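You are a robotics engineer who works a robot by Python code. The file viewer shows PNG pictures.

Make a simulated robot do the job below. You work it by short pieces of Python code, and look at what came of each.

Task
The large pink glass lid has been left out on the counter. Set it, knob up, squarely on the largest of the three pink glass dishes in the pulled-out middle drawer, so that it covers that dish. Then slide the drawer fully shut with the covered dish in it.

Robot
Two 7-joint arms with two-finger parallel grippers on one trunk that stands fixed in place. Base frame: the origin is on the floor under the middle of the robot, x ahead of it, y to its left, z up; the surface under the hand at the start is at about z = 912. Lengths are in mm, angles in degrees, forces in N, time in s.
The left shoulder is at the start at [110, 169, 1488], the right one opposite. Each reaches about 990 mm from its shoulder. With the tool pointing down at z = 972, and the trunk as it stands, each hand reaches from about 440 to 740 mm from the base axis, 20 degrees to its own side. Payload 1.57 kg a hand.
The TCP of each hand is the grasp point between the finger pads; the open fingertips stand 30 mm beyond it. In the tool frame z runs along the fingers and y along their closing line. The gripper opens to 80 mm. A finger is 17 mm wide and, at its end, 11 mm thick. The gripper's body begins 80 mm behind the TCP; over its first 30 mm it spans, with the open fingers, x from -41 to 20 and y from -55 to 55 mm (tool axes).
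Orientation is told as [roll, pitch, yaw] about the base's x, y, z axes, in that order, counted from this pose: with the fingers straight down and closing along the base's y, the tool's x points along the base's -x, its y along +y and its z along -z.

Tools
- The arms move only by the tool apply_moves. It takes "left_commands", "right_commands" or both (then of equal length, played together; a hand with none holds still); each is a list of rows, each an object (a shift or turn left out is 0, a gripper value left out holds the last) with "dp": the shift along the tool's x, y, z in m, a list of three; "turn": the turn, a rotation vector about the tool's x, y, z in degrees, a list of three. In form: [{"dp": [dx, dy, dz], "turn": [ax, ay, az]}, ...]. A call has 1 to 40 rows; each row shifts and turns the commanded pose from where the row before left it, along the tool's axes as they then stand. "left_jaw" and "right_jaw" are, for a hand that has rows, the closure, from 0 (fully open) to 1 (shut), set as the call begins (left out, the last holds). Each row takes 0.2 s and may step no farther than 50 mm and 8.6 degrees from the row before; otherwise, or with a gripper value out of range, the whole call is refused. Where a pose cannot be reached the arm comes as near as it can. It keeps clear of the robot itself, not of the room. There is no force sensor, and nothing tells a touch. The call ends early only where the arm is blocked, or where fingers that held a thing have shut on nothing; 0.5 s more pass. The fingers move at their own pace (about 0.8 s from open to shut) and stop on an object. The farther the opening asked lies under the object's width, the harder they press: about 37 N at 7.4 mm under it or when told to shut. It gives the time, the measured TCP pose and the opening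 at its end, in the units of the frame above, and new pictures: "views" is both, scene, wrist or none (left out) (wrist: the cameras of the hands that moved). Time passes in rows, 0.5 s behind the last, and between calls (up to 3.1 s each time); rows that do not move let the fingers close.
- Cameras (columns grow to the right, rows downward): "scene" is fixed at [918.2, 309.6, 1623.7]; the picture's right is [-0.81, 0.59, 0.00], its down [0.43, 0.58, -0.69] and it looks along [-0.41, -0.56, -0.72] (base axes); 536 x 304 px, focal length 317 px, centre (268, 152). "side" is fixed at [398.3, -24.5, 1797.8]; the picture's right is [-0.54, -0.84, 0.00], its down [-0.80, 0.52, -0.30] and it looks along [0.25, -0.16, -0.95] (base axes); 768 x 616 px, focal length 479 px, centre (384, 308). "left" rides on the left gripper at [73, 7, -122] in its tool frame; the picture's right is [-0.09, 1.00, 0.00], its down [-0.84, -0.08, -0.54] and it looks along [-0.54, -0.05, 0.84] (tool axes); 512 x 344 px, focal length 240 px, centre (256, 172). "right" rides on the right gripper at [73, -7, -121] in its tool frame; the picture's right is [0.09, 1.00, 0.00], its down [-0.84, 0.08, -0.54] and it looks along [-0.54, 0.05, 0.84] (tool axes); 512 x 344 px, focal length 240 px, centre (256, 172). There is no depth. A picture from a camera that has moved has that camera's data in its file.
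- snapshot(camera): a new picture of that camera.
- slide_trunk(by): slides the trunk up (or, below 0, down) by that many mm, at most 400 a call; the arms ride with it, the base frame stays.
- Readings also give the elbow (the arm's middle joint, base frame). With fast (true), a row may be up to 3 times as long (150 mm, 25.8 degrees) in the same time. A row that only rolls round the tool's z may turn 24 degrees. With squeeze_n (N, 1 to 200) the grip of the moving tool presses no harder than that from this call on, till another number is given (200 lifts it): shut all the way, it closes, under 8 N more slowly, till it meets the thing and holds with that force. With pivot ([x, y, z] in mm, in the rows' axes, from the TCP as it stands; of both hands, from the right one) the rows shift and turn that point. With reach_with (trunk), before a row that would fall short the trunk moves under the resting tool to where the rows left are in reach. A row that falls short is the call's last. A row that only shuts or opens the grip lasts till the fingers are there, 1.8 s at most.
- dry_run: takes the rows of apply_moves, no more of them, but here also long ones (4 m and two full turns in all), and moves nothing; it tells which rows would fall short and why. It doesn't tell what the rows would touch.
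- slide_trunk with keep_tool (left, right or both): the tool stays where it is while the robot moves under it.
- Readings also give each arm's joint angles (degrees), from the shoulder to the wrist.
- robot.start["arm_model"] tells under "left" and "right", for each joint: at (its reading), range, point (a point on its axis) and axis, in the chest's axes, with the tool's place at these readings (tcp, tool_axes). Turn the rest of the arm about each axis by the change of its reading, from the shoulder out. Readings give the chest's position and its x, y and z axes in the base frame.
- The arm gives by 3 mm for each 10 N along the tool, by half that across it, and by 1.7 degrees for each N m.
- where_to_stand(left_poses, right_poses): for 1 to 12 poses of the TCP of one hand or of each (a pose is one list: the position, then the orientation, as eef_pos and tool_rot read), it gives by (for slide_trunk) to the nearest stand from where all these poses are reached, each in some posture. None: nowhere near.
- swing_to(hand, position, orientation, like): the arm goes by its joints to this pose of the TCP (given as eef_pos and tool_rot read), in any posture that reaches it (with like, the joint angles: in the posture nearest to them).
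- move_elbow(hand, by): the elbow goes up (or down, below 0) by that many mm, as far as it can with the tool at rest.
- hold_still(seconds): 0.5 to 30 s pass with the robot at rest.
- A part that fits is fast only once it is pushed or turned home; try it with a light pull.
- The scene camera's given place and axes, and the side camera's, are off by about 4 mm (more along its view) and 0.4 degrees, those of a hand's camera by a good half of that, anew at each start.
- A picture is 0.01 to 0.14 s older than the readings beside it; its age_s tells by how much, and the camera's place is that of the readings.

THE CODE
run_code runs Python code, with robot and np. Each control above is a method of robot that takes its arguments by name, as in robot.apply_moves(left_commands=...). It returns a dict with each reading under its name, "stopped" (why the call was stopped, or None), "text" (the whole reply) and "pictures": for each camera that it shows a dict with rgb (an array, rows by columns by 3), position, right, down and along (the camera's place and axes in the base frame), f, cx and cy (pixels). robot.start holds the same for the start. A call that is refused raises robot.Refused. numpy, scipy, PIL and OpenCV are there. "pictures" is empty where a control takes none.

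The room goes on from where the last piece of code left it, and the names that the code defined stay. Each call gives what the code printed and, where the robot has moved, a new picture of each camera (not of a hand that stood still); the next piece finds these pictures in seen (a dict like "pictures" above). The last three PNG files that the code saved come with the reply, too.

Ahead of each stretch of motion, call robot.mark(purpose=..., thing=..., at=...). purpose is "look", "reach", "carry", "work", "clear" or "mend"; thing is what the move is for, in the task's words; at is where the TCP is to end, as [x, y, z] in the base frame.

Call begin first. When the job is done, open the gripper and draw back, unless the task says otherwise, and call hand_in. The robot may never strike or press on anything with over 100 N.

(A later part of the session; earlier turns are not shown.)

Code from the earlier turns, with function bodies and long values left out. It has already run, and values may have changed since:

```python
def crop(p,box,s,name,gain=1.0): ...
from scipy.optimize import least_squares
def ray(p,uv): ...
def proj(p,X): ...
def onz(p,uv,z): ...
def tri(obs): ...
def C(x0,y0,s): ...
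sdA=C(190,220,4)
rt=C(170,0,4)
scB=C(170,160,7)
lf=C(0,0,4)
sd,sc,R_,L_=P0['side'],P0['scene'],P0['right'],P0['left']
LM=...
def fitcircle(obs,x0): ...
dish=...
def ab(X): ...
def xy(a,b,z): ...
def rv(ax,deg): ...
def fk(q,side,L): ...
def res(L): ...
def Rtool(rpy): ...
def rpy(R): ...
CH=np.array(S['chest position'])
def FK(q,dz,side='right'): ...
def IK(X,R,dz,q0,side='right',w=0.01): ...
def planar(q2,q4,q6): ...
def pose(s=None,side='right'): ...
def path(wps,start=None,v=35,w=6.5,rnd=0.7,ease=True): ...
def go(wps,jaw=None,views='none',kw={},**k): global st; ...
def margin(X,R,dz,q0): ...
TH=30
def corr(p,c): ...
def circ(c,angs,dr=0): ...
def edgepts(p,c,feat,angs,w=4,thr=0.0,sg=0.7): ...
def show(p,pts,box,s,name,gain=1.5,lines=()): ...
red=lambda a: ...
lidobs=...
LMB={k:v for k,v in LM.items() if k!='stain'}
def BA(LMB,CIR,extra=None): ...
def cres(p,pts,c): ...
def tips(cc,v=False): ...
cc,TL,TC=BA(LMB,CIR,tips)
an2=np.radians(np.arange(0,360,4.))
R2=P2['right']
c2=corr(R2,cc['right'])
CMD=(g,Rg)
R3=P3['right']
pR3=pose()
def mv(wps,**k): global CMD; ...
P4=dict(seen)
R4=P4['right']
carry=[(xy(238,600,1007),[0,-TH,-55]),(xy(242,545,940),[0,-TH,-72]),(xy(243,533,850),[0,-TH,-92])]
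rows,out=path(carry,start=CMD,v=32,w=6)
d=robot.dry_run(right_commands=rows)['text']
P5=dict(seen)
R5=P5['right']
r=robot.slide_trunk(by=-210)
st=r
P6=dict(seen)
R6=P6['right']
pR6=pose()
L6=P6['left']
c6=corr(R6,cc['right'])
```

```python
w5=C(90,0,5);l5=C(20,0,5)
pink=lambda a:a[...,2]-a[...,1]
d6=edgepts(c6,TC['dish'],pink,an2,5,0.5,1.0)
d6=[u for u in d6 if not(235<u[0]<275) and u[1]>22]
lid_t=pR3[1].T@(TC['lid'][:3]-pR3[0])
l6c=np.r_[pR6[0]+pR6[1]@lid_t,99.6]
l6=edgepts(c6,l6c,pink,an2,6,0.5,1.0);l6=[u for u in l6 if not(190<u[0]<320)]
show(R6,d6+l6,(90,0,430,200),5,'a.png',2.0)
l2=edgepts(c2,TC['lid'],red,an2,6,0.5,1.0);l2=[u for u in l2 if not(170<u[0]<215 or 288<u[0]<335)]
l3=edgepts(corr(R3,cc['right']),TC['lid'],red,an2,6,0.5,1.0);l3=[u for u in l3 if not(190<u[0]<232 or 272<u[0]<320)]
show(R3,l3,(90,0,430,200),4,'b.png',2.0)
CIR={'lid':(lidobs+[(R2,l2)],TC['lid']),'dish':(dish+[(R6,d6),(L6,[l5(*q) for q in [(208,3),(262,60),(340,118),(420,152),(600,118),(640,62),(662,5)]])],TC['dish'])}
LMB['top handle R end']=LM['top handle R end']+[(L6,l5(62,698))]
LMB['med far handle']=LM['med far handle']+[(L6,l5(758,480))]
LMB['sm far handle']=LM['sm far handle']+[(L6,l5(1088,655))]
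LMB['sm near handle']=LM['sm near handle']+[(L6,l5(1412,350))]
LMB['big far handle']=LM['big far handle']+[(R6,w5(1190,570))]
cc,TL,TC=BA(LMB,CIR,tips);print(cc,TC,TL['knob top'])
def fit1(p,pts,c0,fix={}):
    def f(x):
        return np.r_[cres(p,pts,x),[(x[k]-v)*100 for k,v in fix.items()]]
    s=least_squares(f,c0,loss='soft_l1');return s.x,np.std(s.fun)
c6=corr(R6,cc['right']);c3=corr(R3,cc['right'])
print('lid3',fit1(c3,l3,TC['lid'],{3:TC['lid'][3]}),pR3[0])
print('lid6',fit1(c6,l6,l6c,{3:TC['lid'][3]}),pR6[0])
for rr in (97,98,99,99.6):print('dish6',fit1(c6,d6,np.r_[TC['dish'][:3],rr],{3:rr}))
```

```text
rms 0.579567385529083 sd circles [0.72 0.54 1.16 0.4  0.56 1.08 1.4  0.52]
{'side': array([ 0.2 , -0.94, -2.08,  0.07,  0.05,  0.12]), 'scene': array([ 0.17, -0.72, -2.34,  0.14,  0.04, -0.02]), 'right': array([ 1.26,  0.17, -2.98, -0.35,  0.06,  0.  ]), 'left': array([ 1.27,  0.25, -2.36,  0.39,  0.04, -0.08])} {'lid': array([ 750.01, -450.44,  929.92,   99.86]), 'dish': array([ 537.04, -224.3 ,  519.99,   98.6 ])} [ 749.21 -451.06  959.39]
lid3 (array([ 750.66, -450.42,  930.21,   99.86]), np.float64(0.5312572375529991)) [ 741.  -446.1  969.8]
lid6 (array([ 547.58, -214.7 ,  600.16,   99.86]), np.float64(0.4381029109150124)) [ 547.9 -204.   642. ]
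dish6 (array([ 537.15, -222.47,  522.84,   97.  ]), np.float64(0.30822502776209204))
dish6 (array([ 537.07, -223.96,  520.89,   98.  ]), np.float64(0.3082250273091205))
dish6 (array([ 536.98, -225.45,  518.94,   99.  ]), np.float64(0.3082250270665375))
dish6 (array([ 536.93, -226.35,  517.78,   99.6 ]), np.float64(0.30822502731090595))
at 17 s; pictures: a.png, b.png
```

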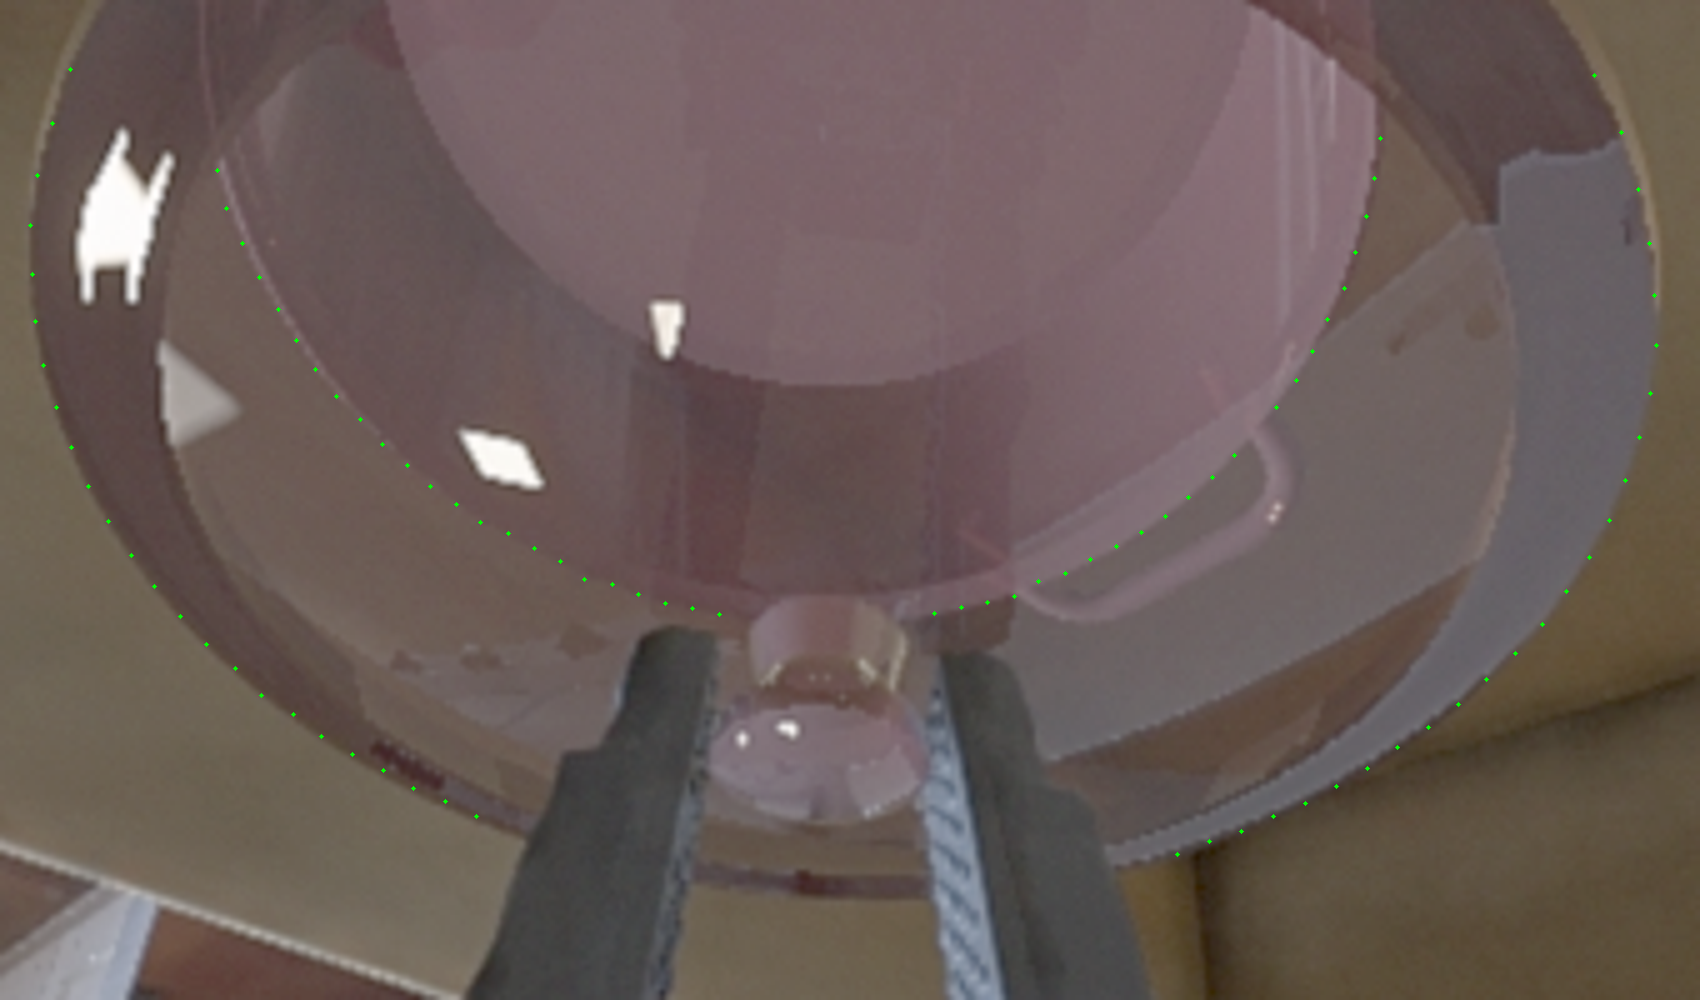

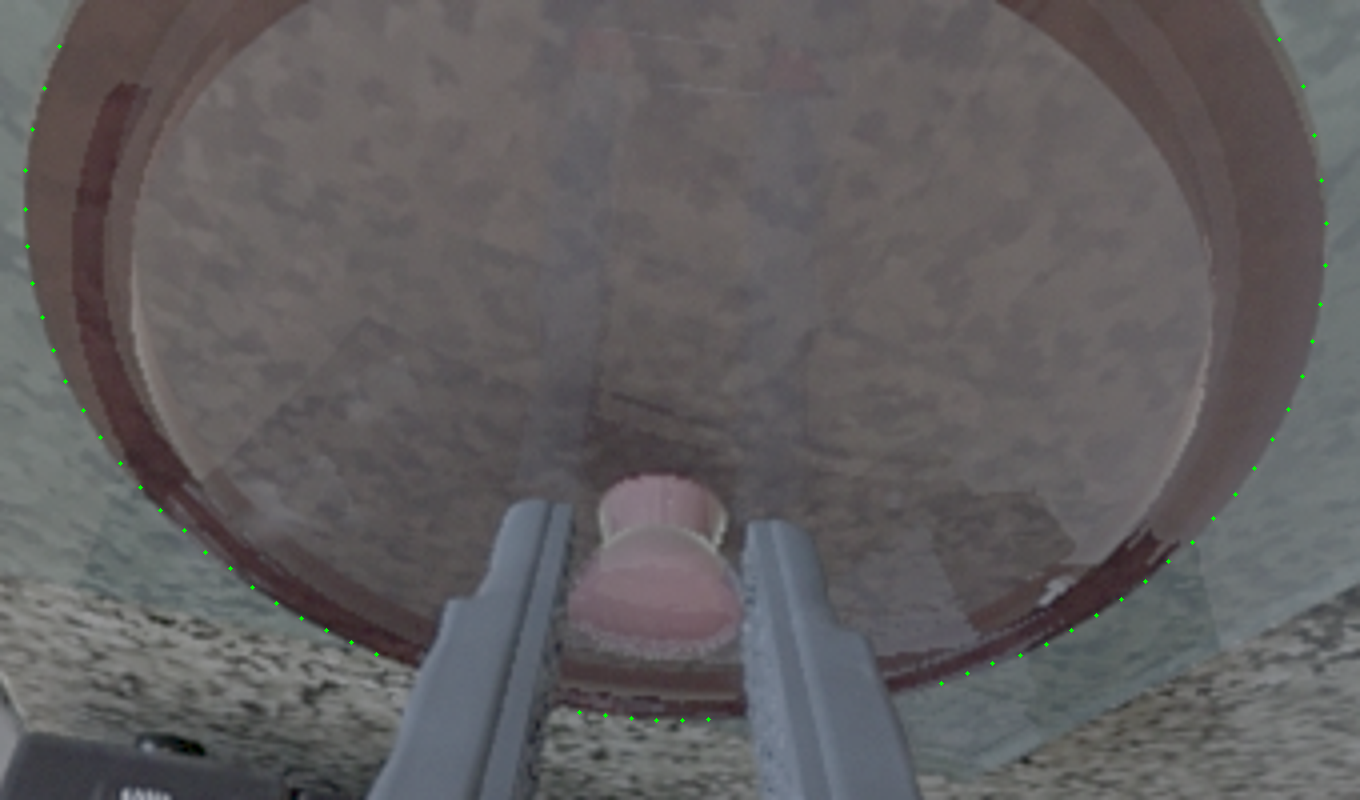

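```python
Rp=CMD[1];t=CMD[0]+[-10.5,-9.7,-62]
r=mv([(CMD[0]+[-9,-8.5,-38],Rp),(t,Rp)],v=17)
```

```text
6 rows
time: 18.1
left_eef_pos: [713.4, 45.8, 963.7]
left_tool_rot: [0.1, 0.2, 0.0]
left_width: 80.2
left_joint angles: [-0.5, 35.2, -7.4, 0.3, 4.1, -35.5, 16.0]
left_elbow: [520.1, 99.5, 1213.0]
right_eef_pos: [538.8, -211.9, 577.6]
right_tool_rot: [0.0, -29.8, -91.8]
right_width: 28.2
right_joint angles: [-56.0, 6.8, 25.6, 11.4, 20.5, -31.1, 115.6]
right_elbow: [365.0, -141.1, 869.7]
right joints allow a turn about the tool's z of: [60.0, -280.0]
trunk travel left (down, up): [-587.0, 303.0]
chest position: [3.1, -0.9, 1186.6]
chest axes: [[1.0, -0.0001, -0.0036], [0.0001, 1.0, 0.0001], [0.0036, -0.0001, 1.0]]
at 18 s; pictures: scene, right, side
```

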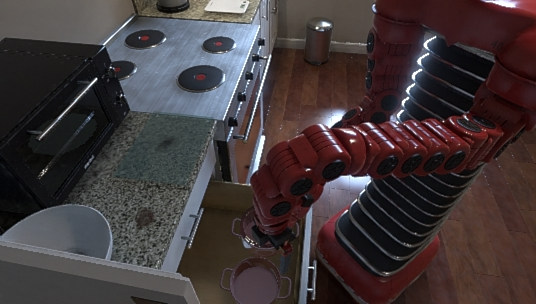

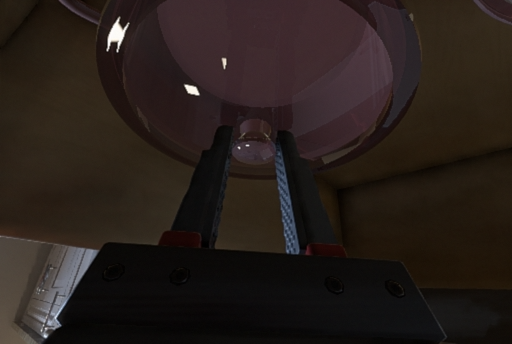

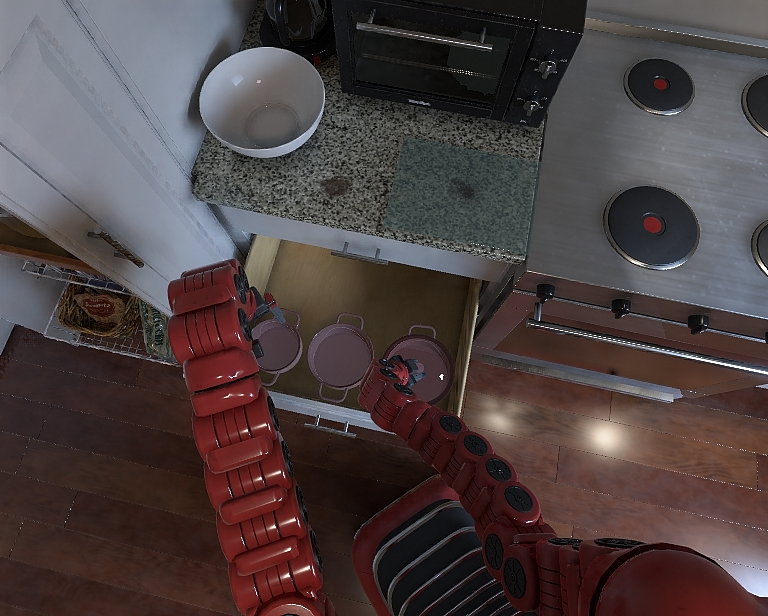

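```python
P7=dict(seen);R7=P7['right'];R7['n']='right';c7=corr(R7,cc['right'])
l7=fit1(c7,l6,np.array([537,-224,538,99.86]),{3:TC['lid'][3]})[0];print('lid',l7,CMD[0])
show(R7,[],(90,0,430,200),5,'a.png',2.0,lines=[proj(c7,circ(TC['dish'],an2)),proj(c7,circ(l7,an2))])
L7=robot.snapshot(camera='left')['pictures']['left'];L7['n']='left';cl=corr(L7,cc['left'])
show(L7,[],(30,0,190,70),10,'b.png',1.9,lines=[proj(cl,circ(TC['dish'],an2)),proj(cl,circ(l7,an2))])
cs=corr(sd,cc['side'])
show(P7['side'],[],(340,310,480,430),8,'c.png',1.8,lines=[proj(cs,circ(l7,an2))])
```

```text
lid [ 539.92 -224.21  538.14   99.86] [ 538.21 -214.76  788.  ]
at 18 s; pictures: a.png, b.png, c.png
```

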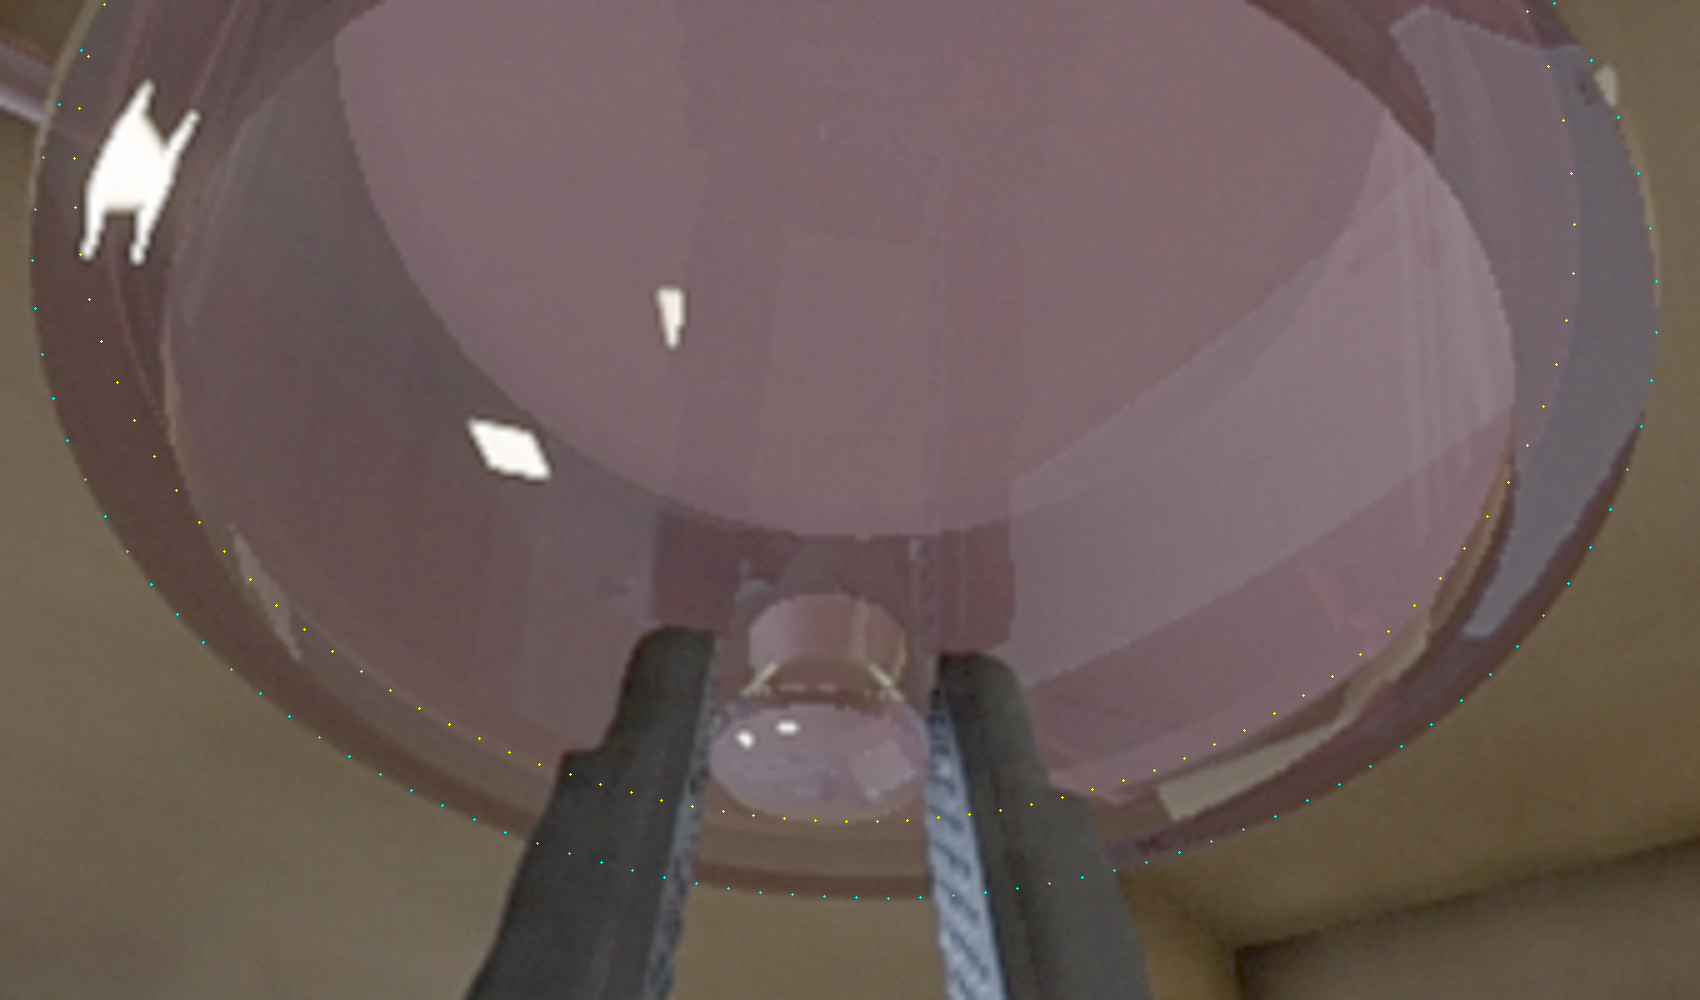

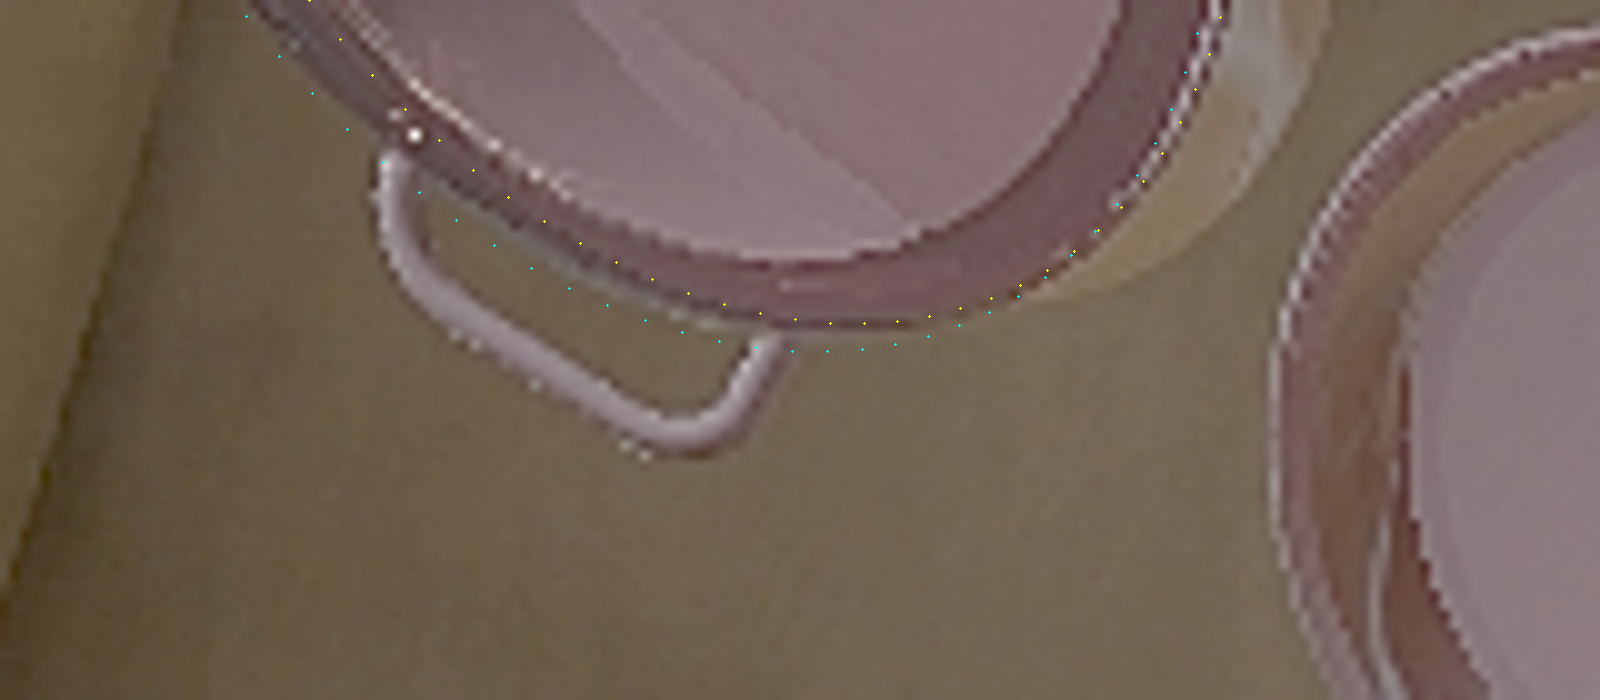

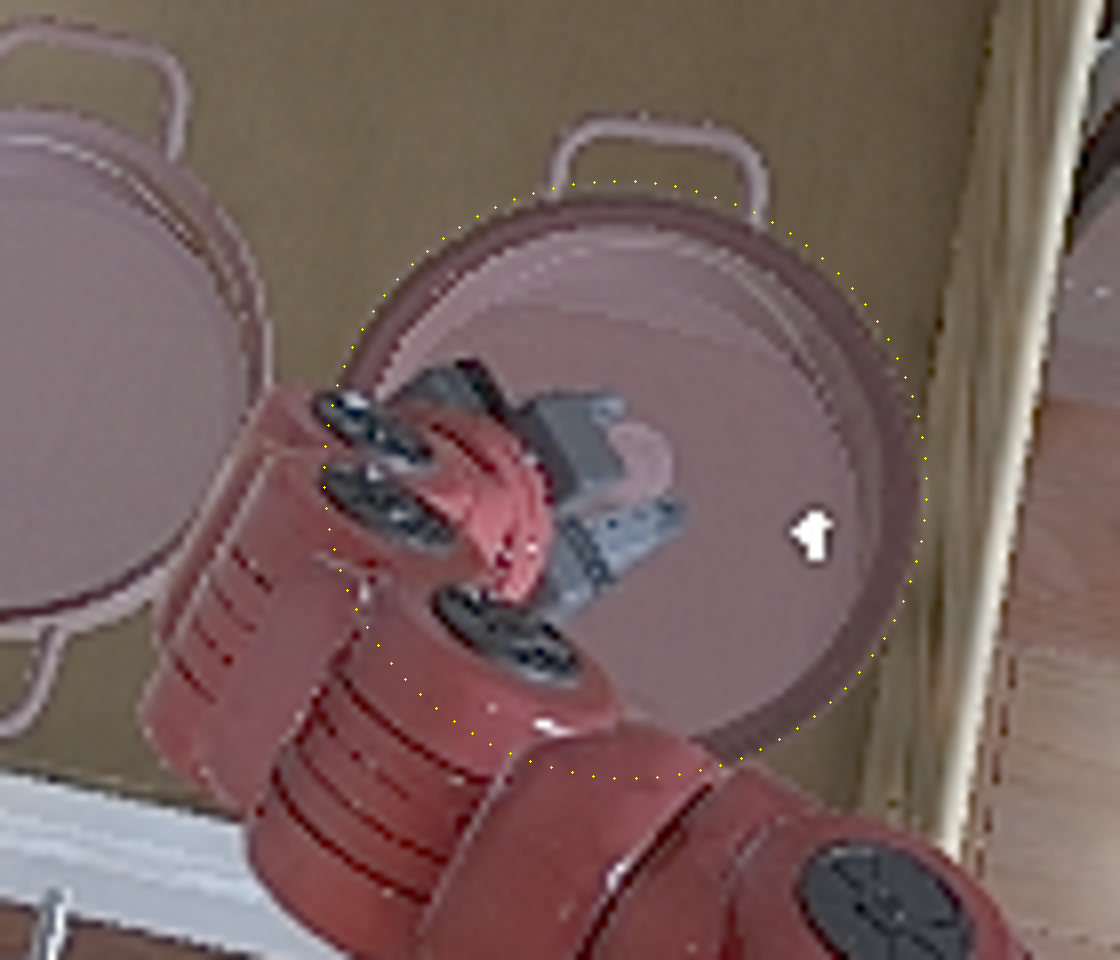

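```python
CMD=(CMD[0]-[0,0,210],CMD[1])
d7=[w5(*q) for q in [(132,5),(112,80),(104,280),(128,360),(158,425),(245,548),(300,620),(400,693),(500,745),(1140,790),(1250,742),(1340,688),(1420,617),(1480,540),(1545,430),(1572,330),(1579,230),(1568,110)]]
for rr in (98,98.6,99.2): print(fit1(c7,d7,TC['dish'],{3:rr}))
print(l7)
r=robot.snapshot(camera='right');print(r['text']);R7b=r['pictures']['right'];print(R7b['position'],R7['position'])
show(R7b,d7,(90,0,430,200),5,'a.png',2.0)
dark=lambda a:-a[...,1]+0.8*(a[...,2]-a[...,1])
S7=robot.snapshot(camera='side')['pictures']['side']
cs7=corr(S7,cc['side'])
angs=np.radians(np.r_[-160:-70:5,-5:45:5])
e=edgepts(cs7,np.array([537,-224,538,99.8]),pink,angs,3);print('side lid',fit1(cs7,e,l7,{2:538,3:99.6}),fit1(cs7,e,l7,{2:538}))
e0=edgepts(cs,TC['dish'],pink,angs,3);print('side dish',fit1(cs,e0,TC['dish'],{2:520,3:98.4}),fit1(cs,e0,TC['dish'],{2:520}))
```

```text
(array([ 539.04, -224.96,  520.64,   98.  ]), np.float64(0.8788846602040977))
(array([ 539.05, -225.8 ,  519.85,   98.6 ]), np.float64(0.8788846627761309))
(array([ 539.06, -226.64,  519.06,   99.2 ]), np.float64(0.8788846605653701))
[ 539.92 -224.21  538.14   99.86]
taken
[536.2 -90.2 648.3] [536.2 -90.2 648.3]
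side lid (array([ 537.23, -220.59,  538.  ,   99.6 ]), np.float64(0.2350287905993148)) (array([ 537.89, -221.74,  538.  ,   98.7 ]), np.float64(0.16401171366908818))
side dish (array([ 537.54, -225.57,  520.  ,   98.4 ]), np.float64(0.2671605426632713)) (array([ 536.59, -223.93,  520.  ,   99.73]), np.float64(0.103237412642289))
at 18 s; pictures: a.png
```

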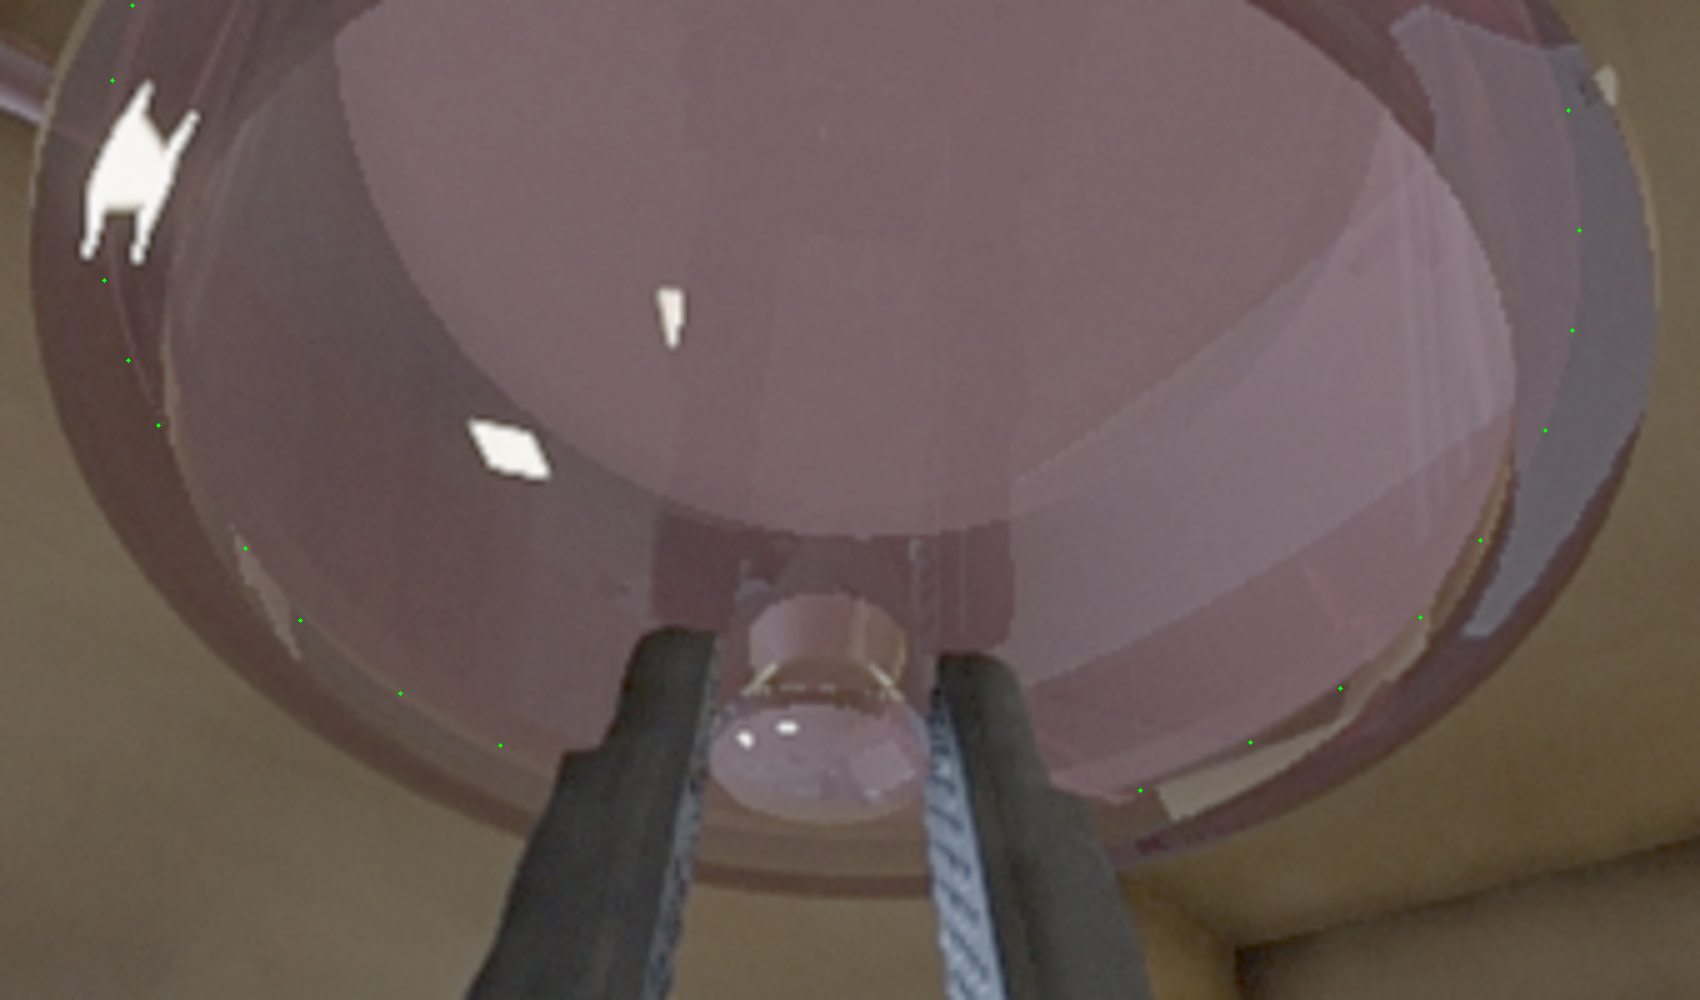

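```python
r=mv([(CMD[0]+[-.8,-2.6,-6],Rp),(CMD[0]+[-.8,-2.6,-16.5],Rp)],v=6,rnd=0.3)
```

```text
5 rows
time: 19.5
left_eef_pos: [711.0, 46.8, 962.3]
left_tool_rot: [0.0, 0.2, 0.0]
left_width: 80.2
left_joint angles: [-0.7, 35.2, -7.3, 0.4, 4.0, -35.5, 15.9]
left_elbow: [520.1, 99.5, 1213.0]
right_eef_pos: [538.4, -215.5, 565.8]
right_tool_rot: [0.1, -29.9, -91.8]
right_width: 28.2
right_joint angles: [-56.9, 7.7, 24.8, 9.4, 18.1, -29.3, 114.2]
right_elbow: [362.7, -126.8, 862.2]
right joints allow a turn about the tool's z of: [60.0, -280.0]
trunk travel left (down, up): [-587.0, 303.0]
chest position: [4.0, 0.7, 1186.2]
chest axes: [[1.0, 0.0001, -0.0023], [-0.0001, 1.0, -0.0005], [0.0023, 0.0005, 1.0]]
at 19 s; pictures: scene, right, side
```

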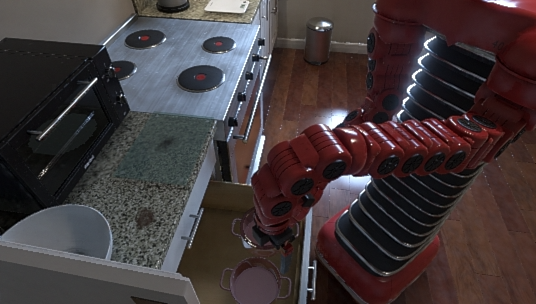

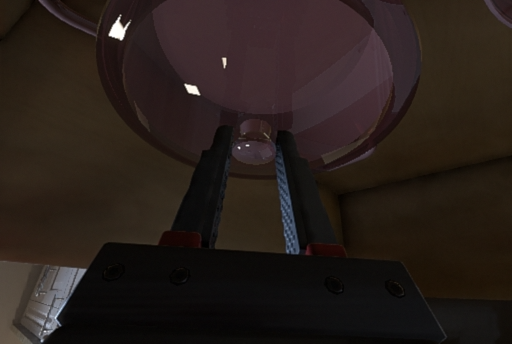

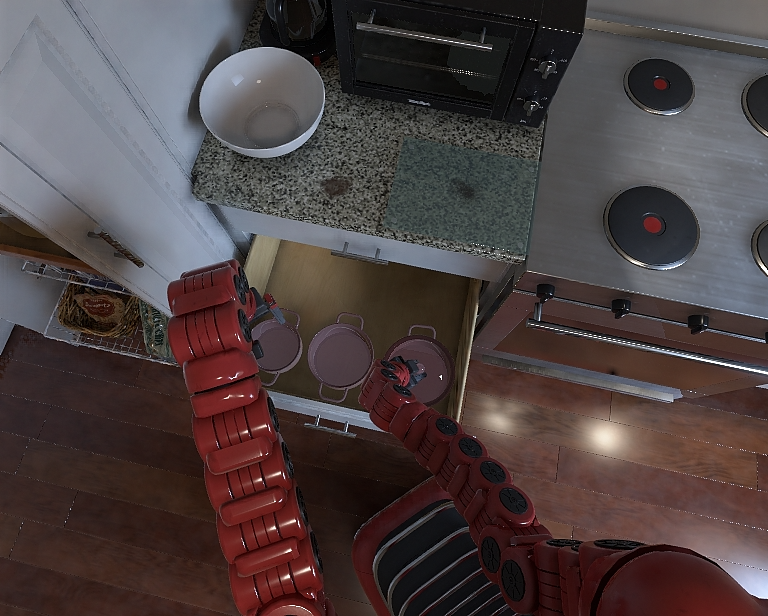

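```python
P8=dict(seen);R8=P8['right'];R8['n']='right';c8=corr(R8,cc['right'])
l8=fit1(c8,l6,np.array([537,-224,522,99.86]),{3:TC['lid'][3]})[0];print('lid',l8,CMD[0])
show(R8,l6,(90,0,430,200),5,'a.png',2.0)
L8=robot.snapshot(camera='left')['pictures']['left'];cl=corr(L8,cc['left'])
show(L8,[],(30,0,190,70),10,'b.png',1.9)
show(P8['side'],[],(340,310,480,430),8,'c.png',1.8,lines=[proj(cs,circ(TC['dish'],an2))])
```

```text
lid [ 538.17 -225.21  526.05   99.86] [ 537.41 -217.36  561.5 ]
at 19 s; pictures: a.png, b.png, c.png
```

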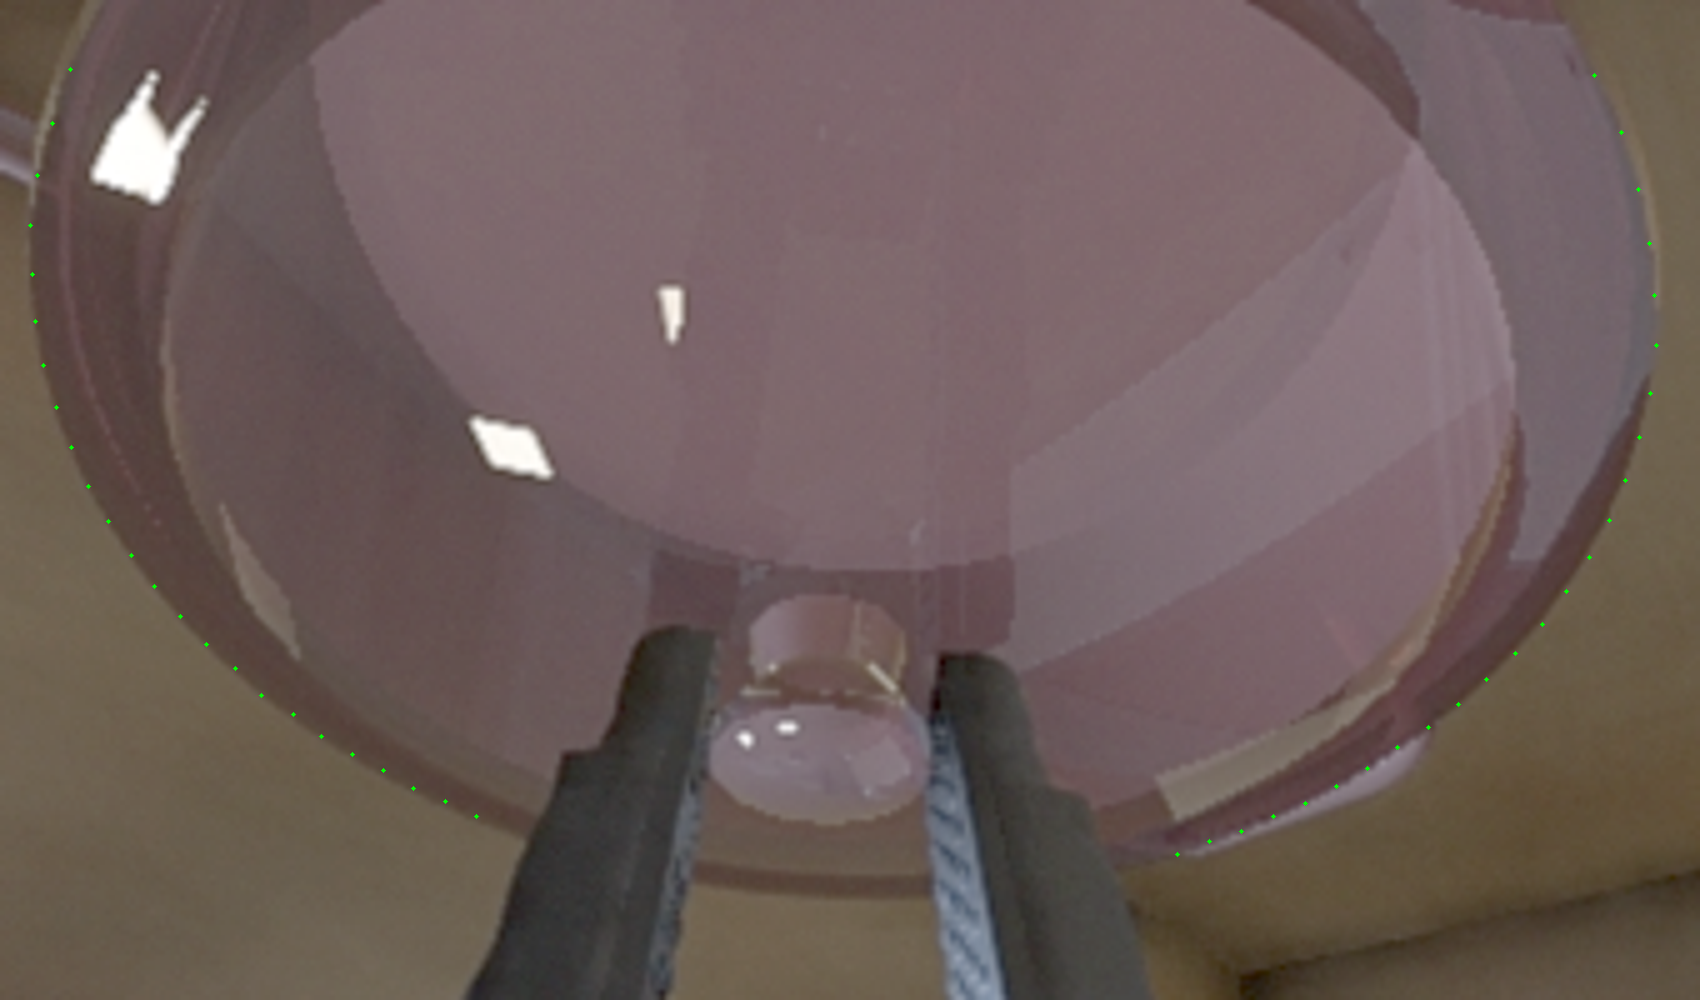

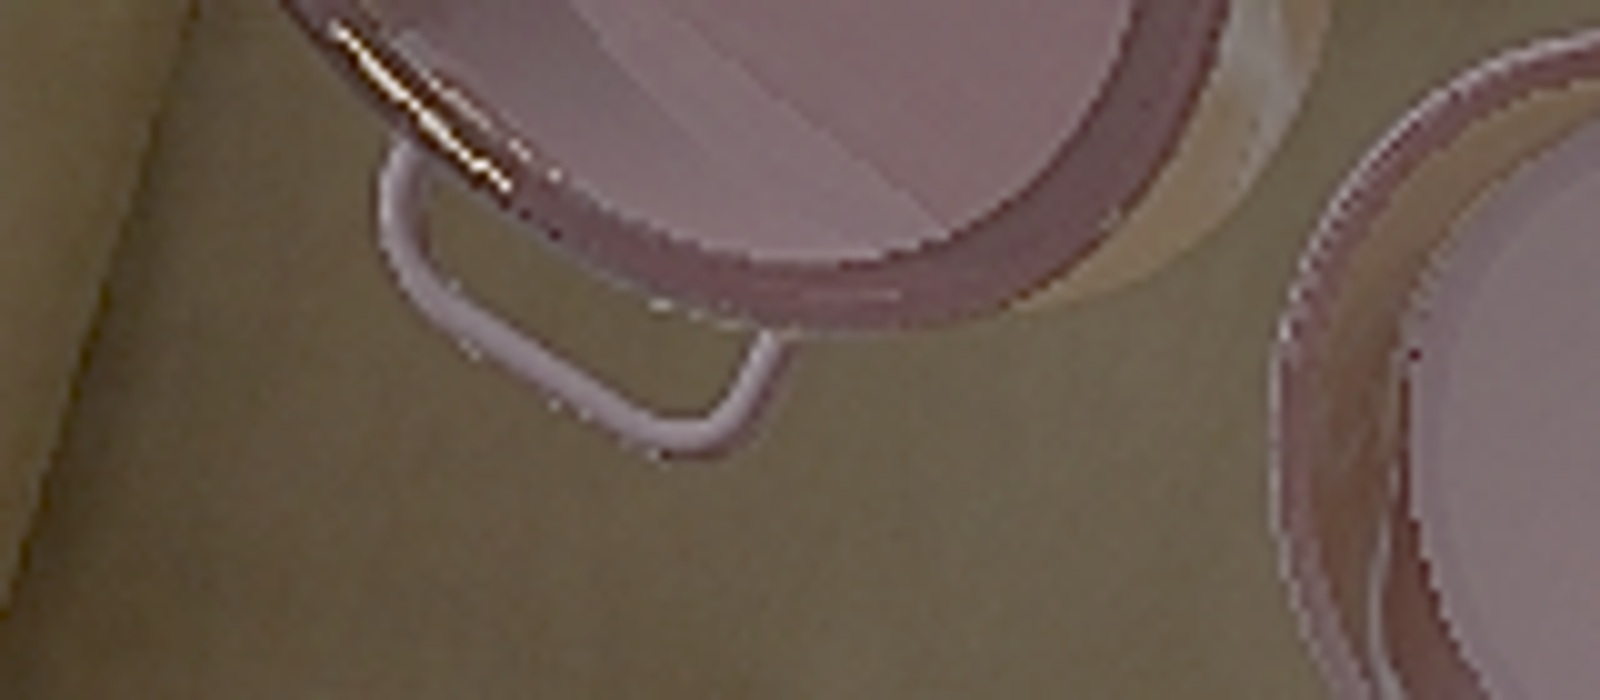

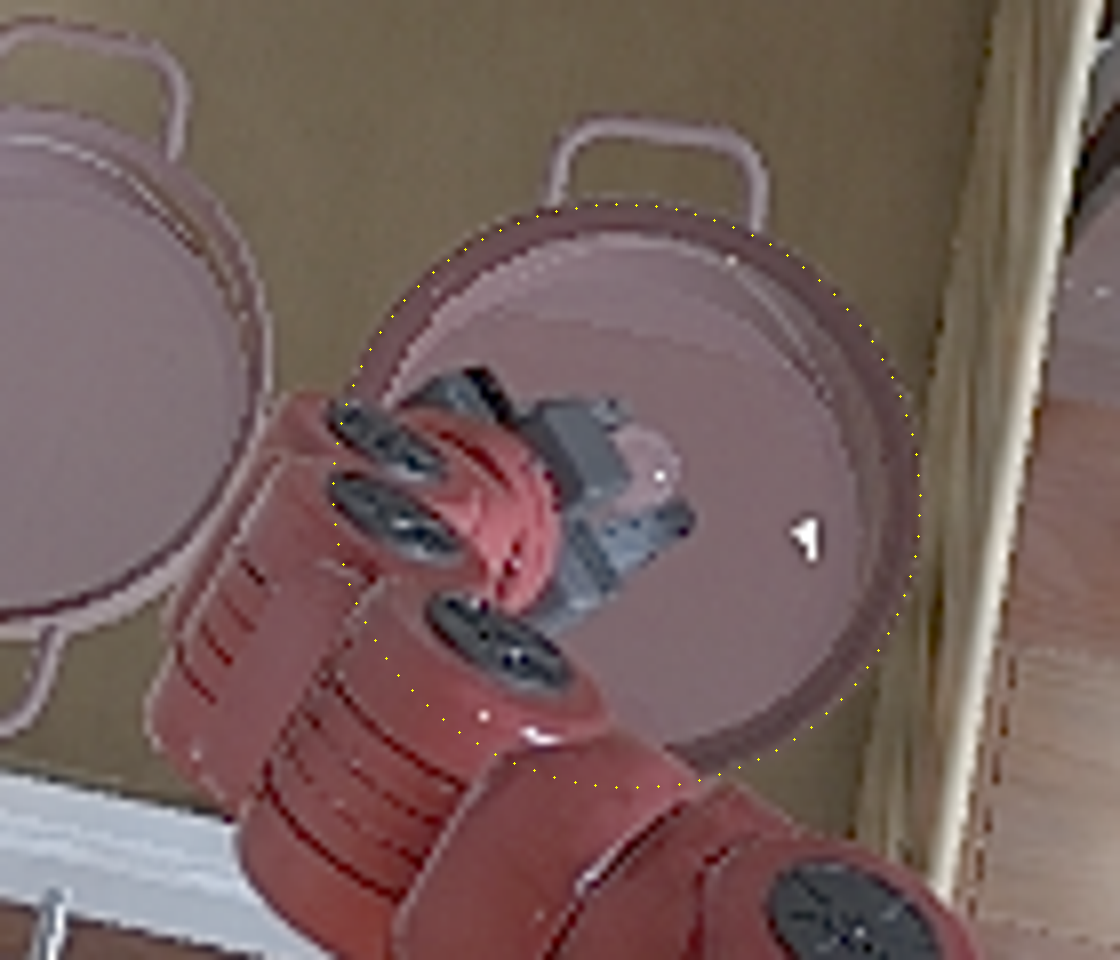

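```python
robot.mark(purpose='clear',thing='large pink glass lid',at=[540,-190,640])
r=mv([(CMD[0]+[0,0.5,5.5],Rp)],jaw=0.35,ease=False)
def dry(wps,**k):
    rows,out=path(wps,start=CMD,**k);return len(rows),robot.dry_run(right_commands=rows)['text']
for a_ in (330,410):
  for yaw,tl in ((-45,45),(-70,45),(-45,35),(-70,35)):
    wps=[(CMD[0]+[3,25,75],Rp),(xy(290,470,775),[0,-30,-85]),(xy(a_,305,765),[0,-tl,yaw]),(xy(a_,310,665),[0,-tl,yaw]),(xy(a_,730,665),[0,-45,yaw])]
    print(a_,yaw,tl,dry(wps,v=45,w=8,rnd=0))
```

```text
1 rows
time: 20.3
left_eef_pos: [712.4, 46.5, 963.7]
left_tool_rot: [0.1, 0.2, 0.0]
left_width: 80.2
left_joint angles: [-0.7, 35.2, -7.3, 0.4, 4.0, -35.5, 15.9]
left_elbow: [520.1, 99.5, 1213.0]
right_eef_pos: [537.7, -216.5, 567.2]
right_tool_rot: [0.0, -29.9, -91.7]
right_width: 52.1
right_joint angles: [-56.7, 7.5, 24.9, 9.8, 18.6, -29.7, 114.6]
right_elbow: [366.1, -127.7, 864.6]
right joints allow a turn about the tool's z of: [60.0, -280.0]
trunk travel left (down, up): [-587.0, 303.0]
chest position: [4.0, -0.3, 1185.2]
chest axes: [[1.0, -0.0001, -0.0032], [0.0001, 1.0, 0.0001], [0.0032, -0.0001, 1.0]]
330 -45 45 (24, 'every row is in reach')
330 -70 45 (23, "right hand would fall short: row 21, 22, 23 (row 21: the arm can't take that pose from this posture; short by 18.0 mm and 0.0 degrees; the last pose is in reach with the trunk moved by -100.0 mm; with reach_with the robot looks for a place from which the rows are in reach)")
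330 -45 35 (24, 'every row is in reach')
330 -70 35 (23, "right hand would fall short: row 21, 22, 23 (row 21: the arm can't take that pose from this posture; short by 11.0 mm and 0.0 degrees; the last pose is in reach with the trunk moved by -100.0 mm; with reach_with the robot looks for a place from which the rows are in reach)")
410 -45 45 (24, "right hand would fall short: row 22, 23, 24 (row 22: the arm can't take that pose from this posture; short by 11.0 mm and 0.0 degrees; the last pose is in reach with the trunk moved by -100.0 mm; with reach_with the robot looks for a place from which the rows are in reach)")
410 -70 45 (24, 'right hand would fall short: row 11, 19, 20, 21, 22, 23, 24 (row 11: joint 6 at its end (1 is at the shoulder); short by 43.0 mm and 4.0 degrees; no clear posture reaches the last pose from here; with reach_with the robot looks for a place from which the rows are in reach)')
410 -45 35 (24, "right hand would fall short: row 22, 23, 24 (row 22: the arm can't take that pose from this posture; short by 11.0 mm and 0.0 degrees; the last pose is in reach with the trunk moved by -100.0 mm; with reach_with the robot looks for a place from which the rows are in reach)")
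410 -70 35 (24, "right hand would fall short: row 19, 20, 21, 22, 23, 24 (row 19: the arm can't take that pose from this posture; short by 30.0 mm and 1.0 degrees; no clear posture reaches the last pose from here; with reach_with the robot looks for a place from which the rows are in reach)")
at 20 s; pictures: scene, right, side
```

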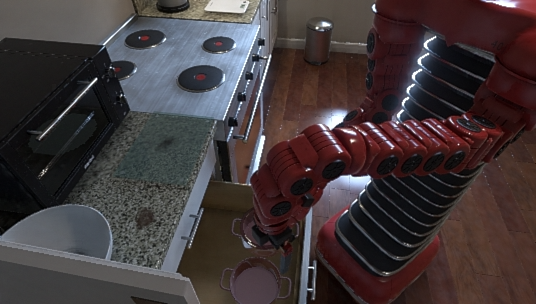

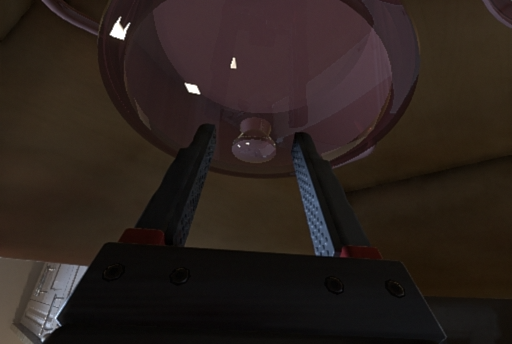

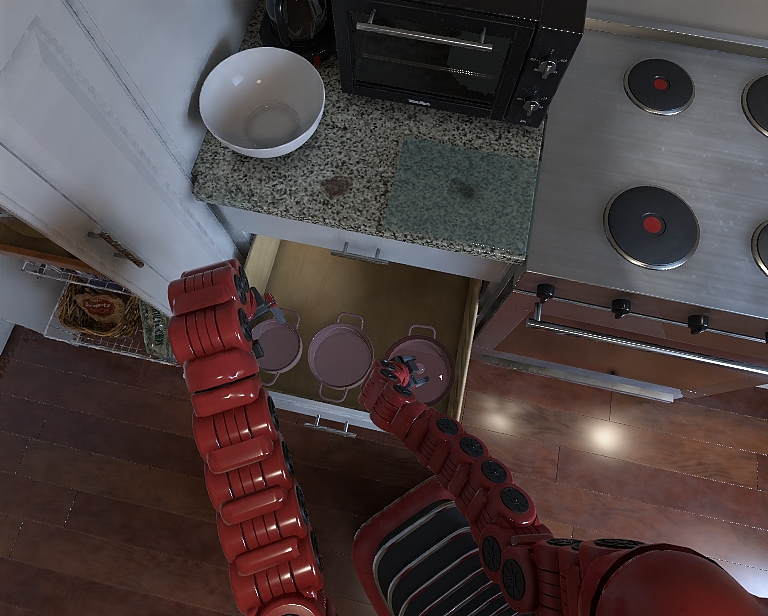

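```python
cs=corr(sd,cc['side']);csc=corr(sc,cc['scene']);cl0=corr(L_,cc['left']);cr0=corr(R_,cc['right']);cl6=corr(L6,cc['left'])
for k in TL:print(k,ab(TL[k]))
zt=701
print('side',[ab(onz(cs,sdA(*u),zt)) for u in [(1142,868),(1142,888),(600,742)]])
print('right',[ab(onz(cr0,rt(*u),zt)) for u in [(1232,690),(1249,684),(963,0),(997,0)]])
print('left',[ab(onz(cl0,lf(*u),zt)) for u in [(1385,370),(1401,352),(1015,0),(1050,0)]])
for k,o in {'top post R':[(cs,sdA(755,115)),(csc,scB(140,388)),(cl0,lf(474,468))],'top post L':[(cs,sdA(627,90)),(csc,scB(82,543)),(cl0,lf(599,551))],
 'mid post R':[(cs,sdA(627,806)),(csc,scB(968,752))],'mid post L':[(cs,sdA(515,781)),(csc,scB(962,908))],
 'mid bottom R':[(cs,sdA(1040,908))]}.items():
    if len(o)>1:X,e=tri(o);print(k,ab(X),e)
def boxd(X,lo,hi):
    X=ab(X);return np.linalg.norm(np.maximum(0,np.maximum(np.array(lo)-X,X-np.array(hi))))
Rpush=Rtool([0,-45,-45])
over=[(CMD[0]+[5,20,90],Rp),(xy(280,500,785),[0,-30,-85]),(xy(340,310,775),[0,-40,-52]),(xy(340,305,725),Rpush)]
rows,out=path(over,start=CMD,v=38,w=7)
print(robot.dry_run(right_commands=rows)['text'])
q=np.array(st['right_joint angles']);dz=st['chest position'][2]-CH[2]
for p,R in out:
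    q,e=IK(p,R,dz,q);pts=FK(q,dz)[0];B=([70,372,390],[755,397,703])
    print(ab(p),'tip %.0f cam %.0f arm %.0f'%(min(boxd(p+R@[0,y,30],*B) for y in(-37,37)),boxd(p+R@[78,-7,-128],*B)-32,min(boxd(x,*B) for x in pts)-58),q,round(e,1))
```

```text
knob top [210.82 848.72 959.39]
top handle R end [344.15 717.39 784.81]
top handle L end [477.29 716.9  784.79]
mid handle R end [344.63 339.63 546.99]
mid handle L end [479.25 337.15 544.45]
big far handle [232.52 668.4  507.06]
big near handle [208.13 407.71 506.51]
med far handle [435.03 661.17 499.27]
med near handle [435.11 415.79 498.15]
sm far handle [614.6  636.13 488.69]
sm near handle [634.03 421.69 494.73]
front top R [ 74.76 382.91 700.52]
front top L [751.05 382.73 704.78]
box top R front [109.13 395.05 629.5 ]
side [array([ 75.34, 386.81, 701.  ]), array([ 73.69, 376.24, 701.  ]), array([385.35, 390.51, 701.  ])]
right [array([756.55, 387.51, 701.  ]), array([758.98, 375.71, 701.  ]), array([175.73, 386.89, 701.  ]), array([187.53, 372.7 , 701.  ])]
left [array([753.38, 388.97, 701.  ]), array([752.35, 376.05, 701.  ]), array([464.71, 391.7 , 701.  ]), array([478.26, 380.39, 701.  ])]
top post R [372.96 748.48 784.32] [[0.0, 0.4], [-0.0, 0.1], [-0.2, 0.3]]
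top post L [448.96 748.58 784.94] [[0.0, 0.2], [-0.1, -0.1], [0.1, 0.1]]
mid post R [376.01 364.92 552.46] [[-0.4, 1.0], [-0.7, -0.3]]
mid post L [450.43 363.96 547.91] [[-0.7, 1.5], [-1.2, -0.4]]
every row is in reach
[226.67 533.35 567.  ] tip 120 cam 10 arm 22 [-56.27   7.08  25.09  10.49  19.41 -30.26 115.27] 0.0
[229.1  531.89 579.38] tip 118 cam 8 arm 25 [-55.24   6.57  25.66  11.99  20.93 -31.67 116.14] 0.0
[234.1  528.89 604.85] tip 115 cam 5 arm 29 [-53.     6.01  26.71  14.51  23.4  -34.17 117.41] 0.0
[241.36 524.5  640.12] tip 111 cam 2 arm 45 [-49.99   5.88  27.94  17.31  26.13 -37.12 118.38] 0.0
[249.66 519.33 675.03] tip 106 cam 19 arm 68 [-51.07   5.75  31.31  18.71  33.21 -39.   119.76] 0.0
[258.99 513.4  709.58] tip 101 cam 48 arm 91 [-57.46   5.68  36.    17.64  41.18 -39.   119.15] 9.4
[268.59 507.28 744.04] tip 98 cam 81 arm 113 [-63.14   8.21  36.    14.84  33.55 -39.   110.96] 31.4
[278.48 494.85 770.46] tip 96 cam 106 arm 133 [-70.51  11.57  36.    11.62  21.95 -39.   102.23] 45.5
[288.9  471.   782.31] tip 85 cam 116 arm 135 [-76.39  12.76  36.    10.52  16.44 -39.    99.3 ] 56.2
[299.77 437.39 781.7 ] tip 65 cam 122 arm 126 [-83.25  12.29  36.    10.28  15.51 -39.    99.97] 65.2
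[310.69 402.82 779.89] tip 52 cam 137 arm 122 [-90.44  11.74  36.    10.06  14.92 -39.   100.91] 71.2
[321.6  368.26 778.07] tip 51 cam 159 arm 132 [-97.67  11.26  36.     9.82  14.3  -39.   101.68] 74.0
[331.85 335.59 774.14] tip 49 cam 182 arm 150 [-104.34   10.45   36.      9.86   14.76  -39.    102.81] 73.5
[338.22 313.9  758.06] tip 48 cam 192 arm 154 [-107.65    7.38   36.     11.71   21.64  -39.    107.84] 67.8
[340.   306.26 737.64] tip 46 cam 191 arm 139 [-101.81    3.12   36.     16.72   31.64  -39.    117.05] 57.1
[340. 305. 725.] tip 46 cam 188 arm 135 [-99.63   1.73  36.    18.58  33.67 -39.   120.29] 48.5
at 20 s; pictures: scene, side
```

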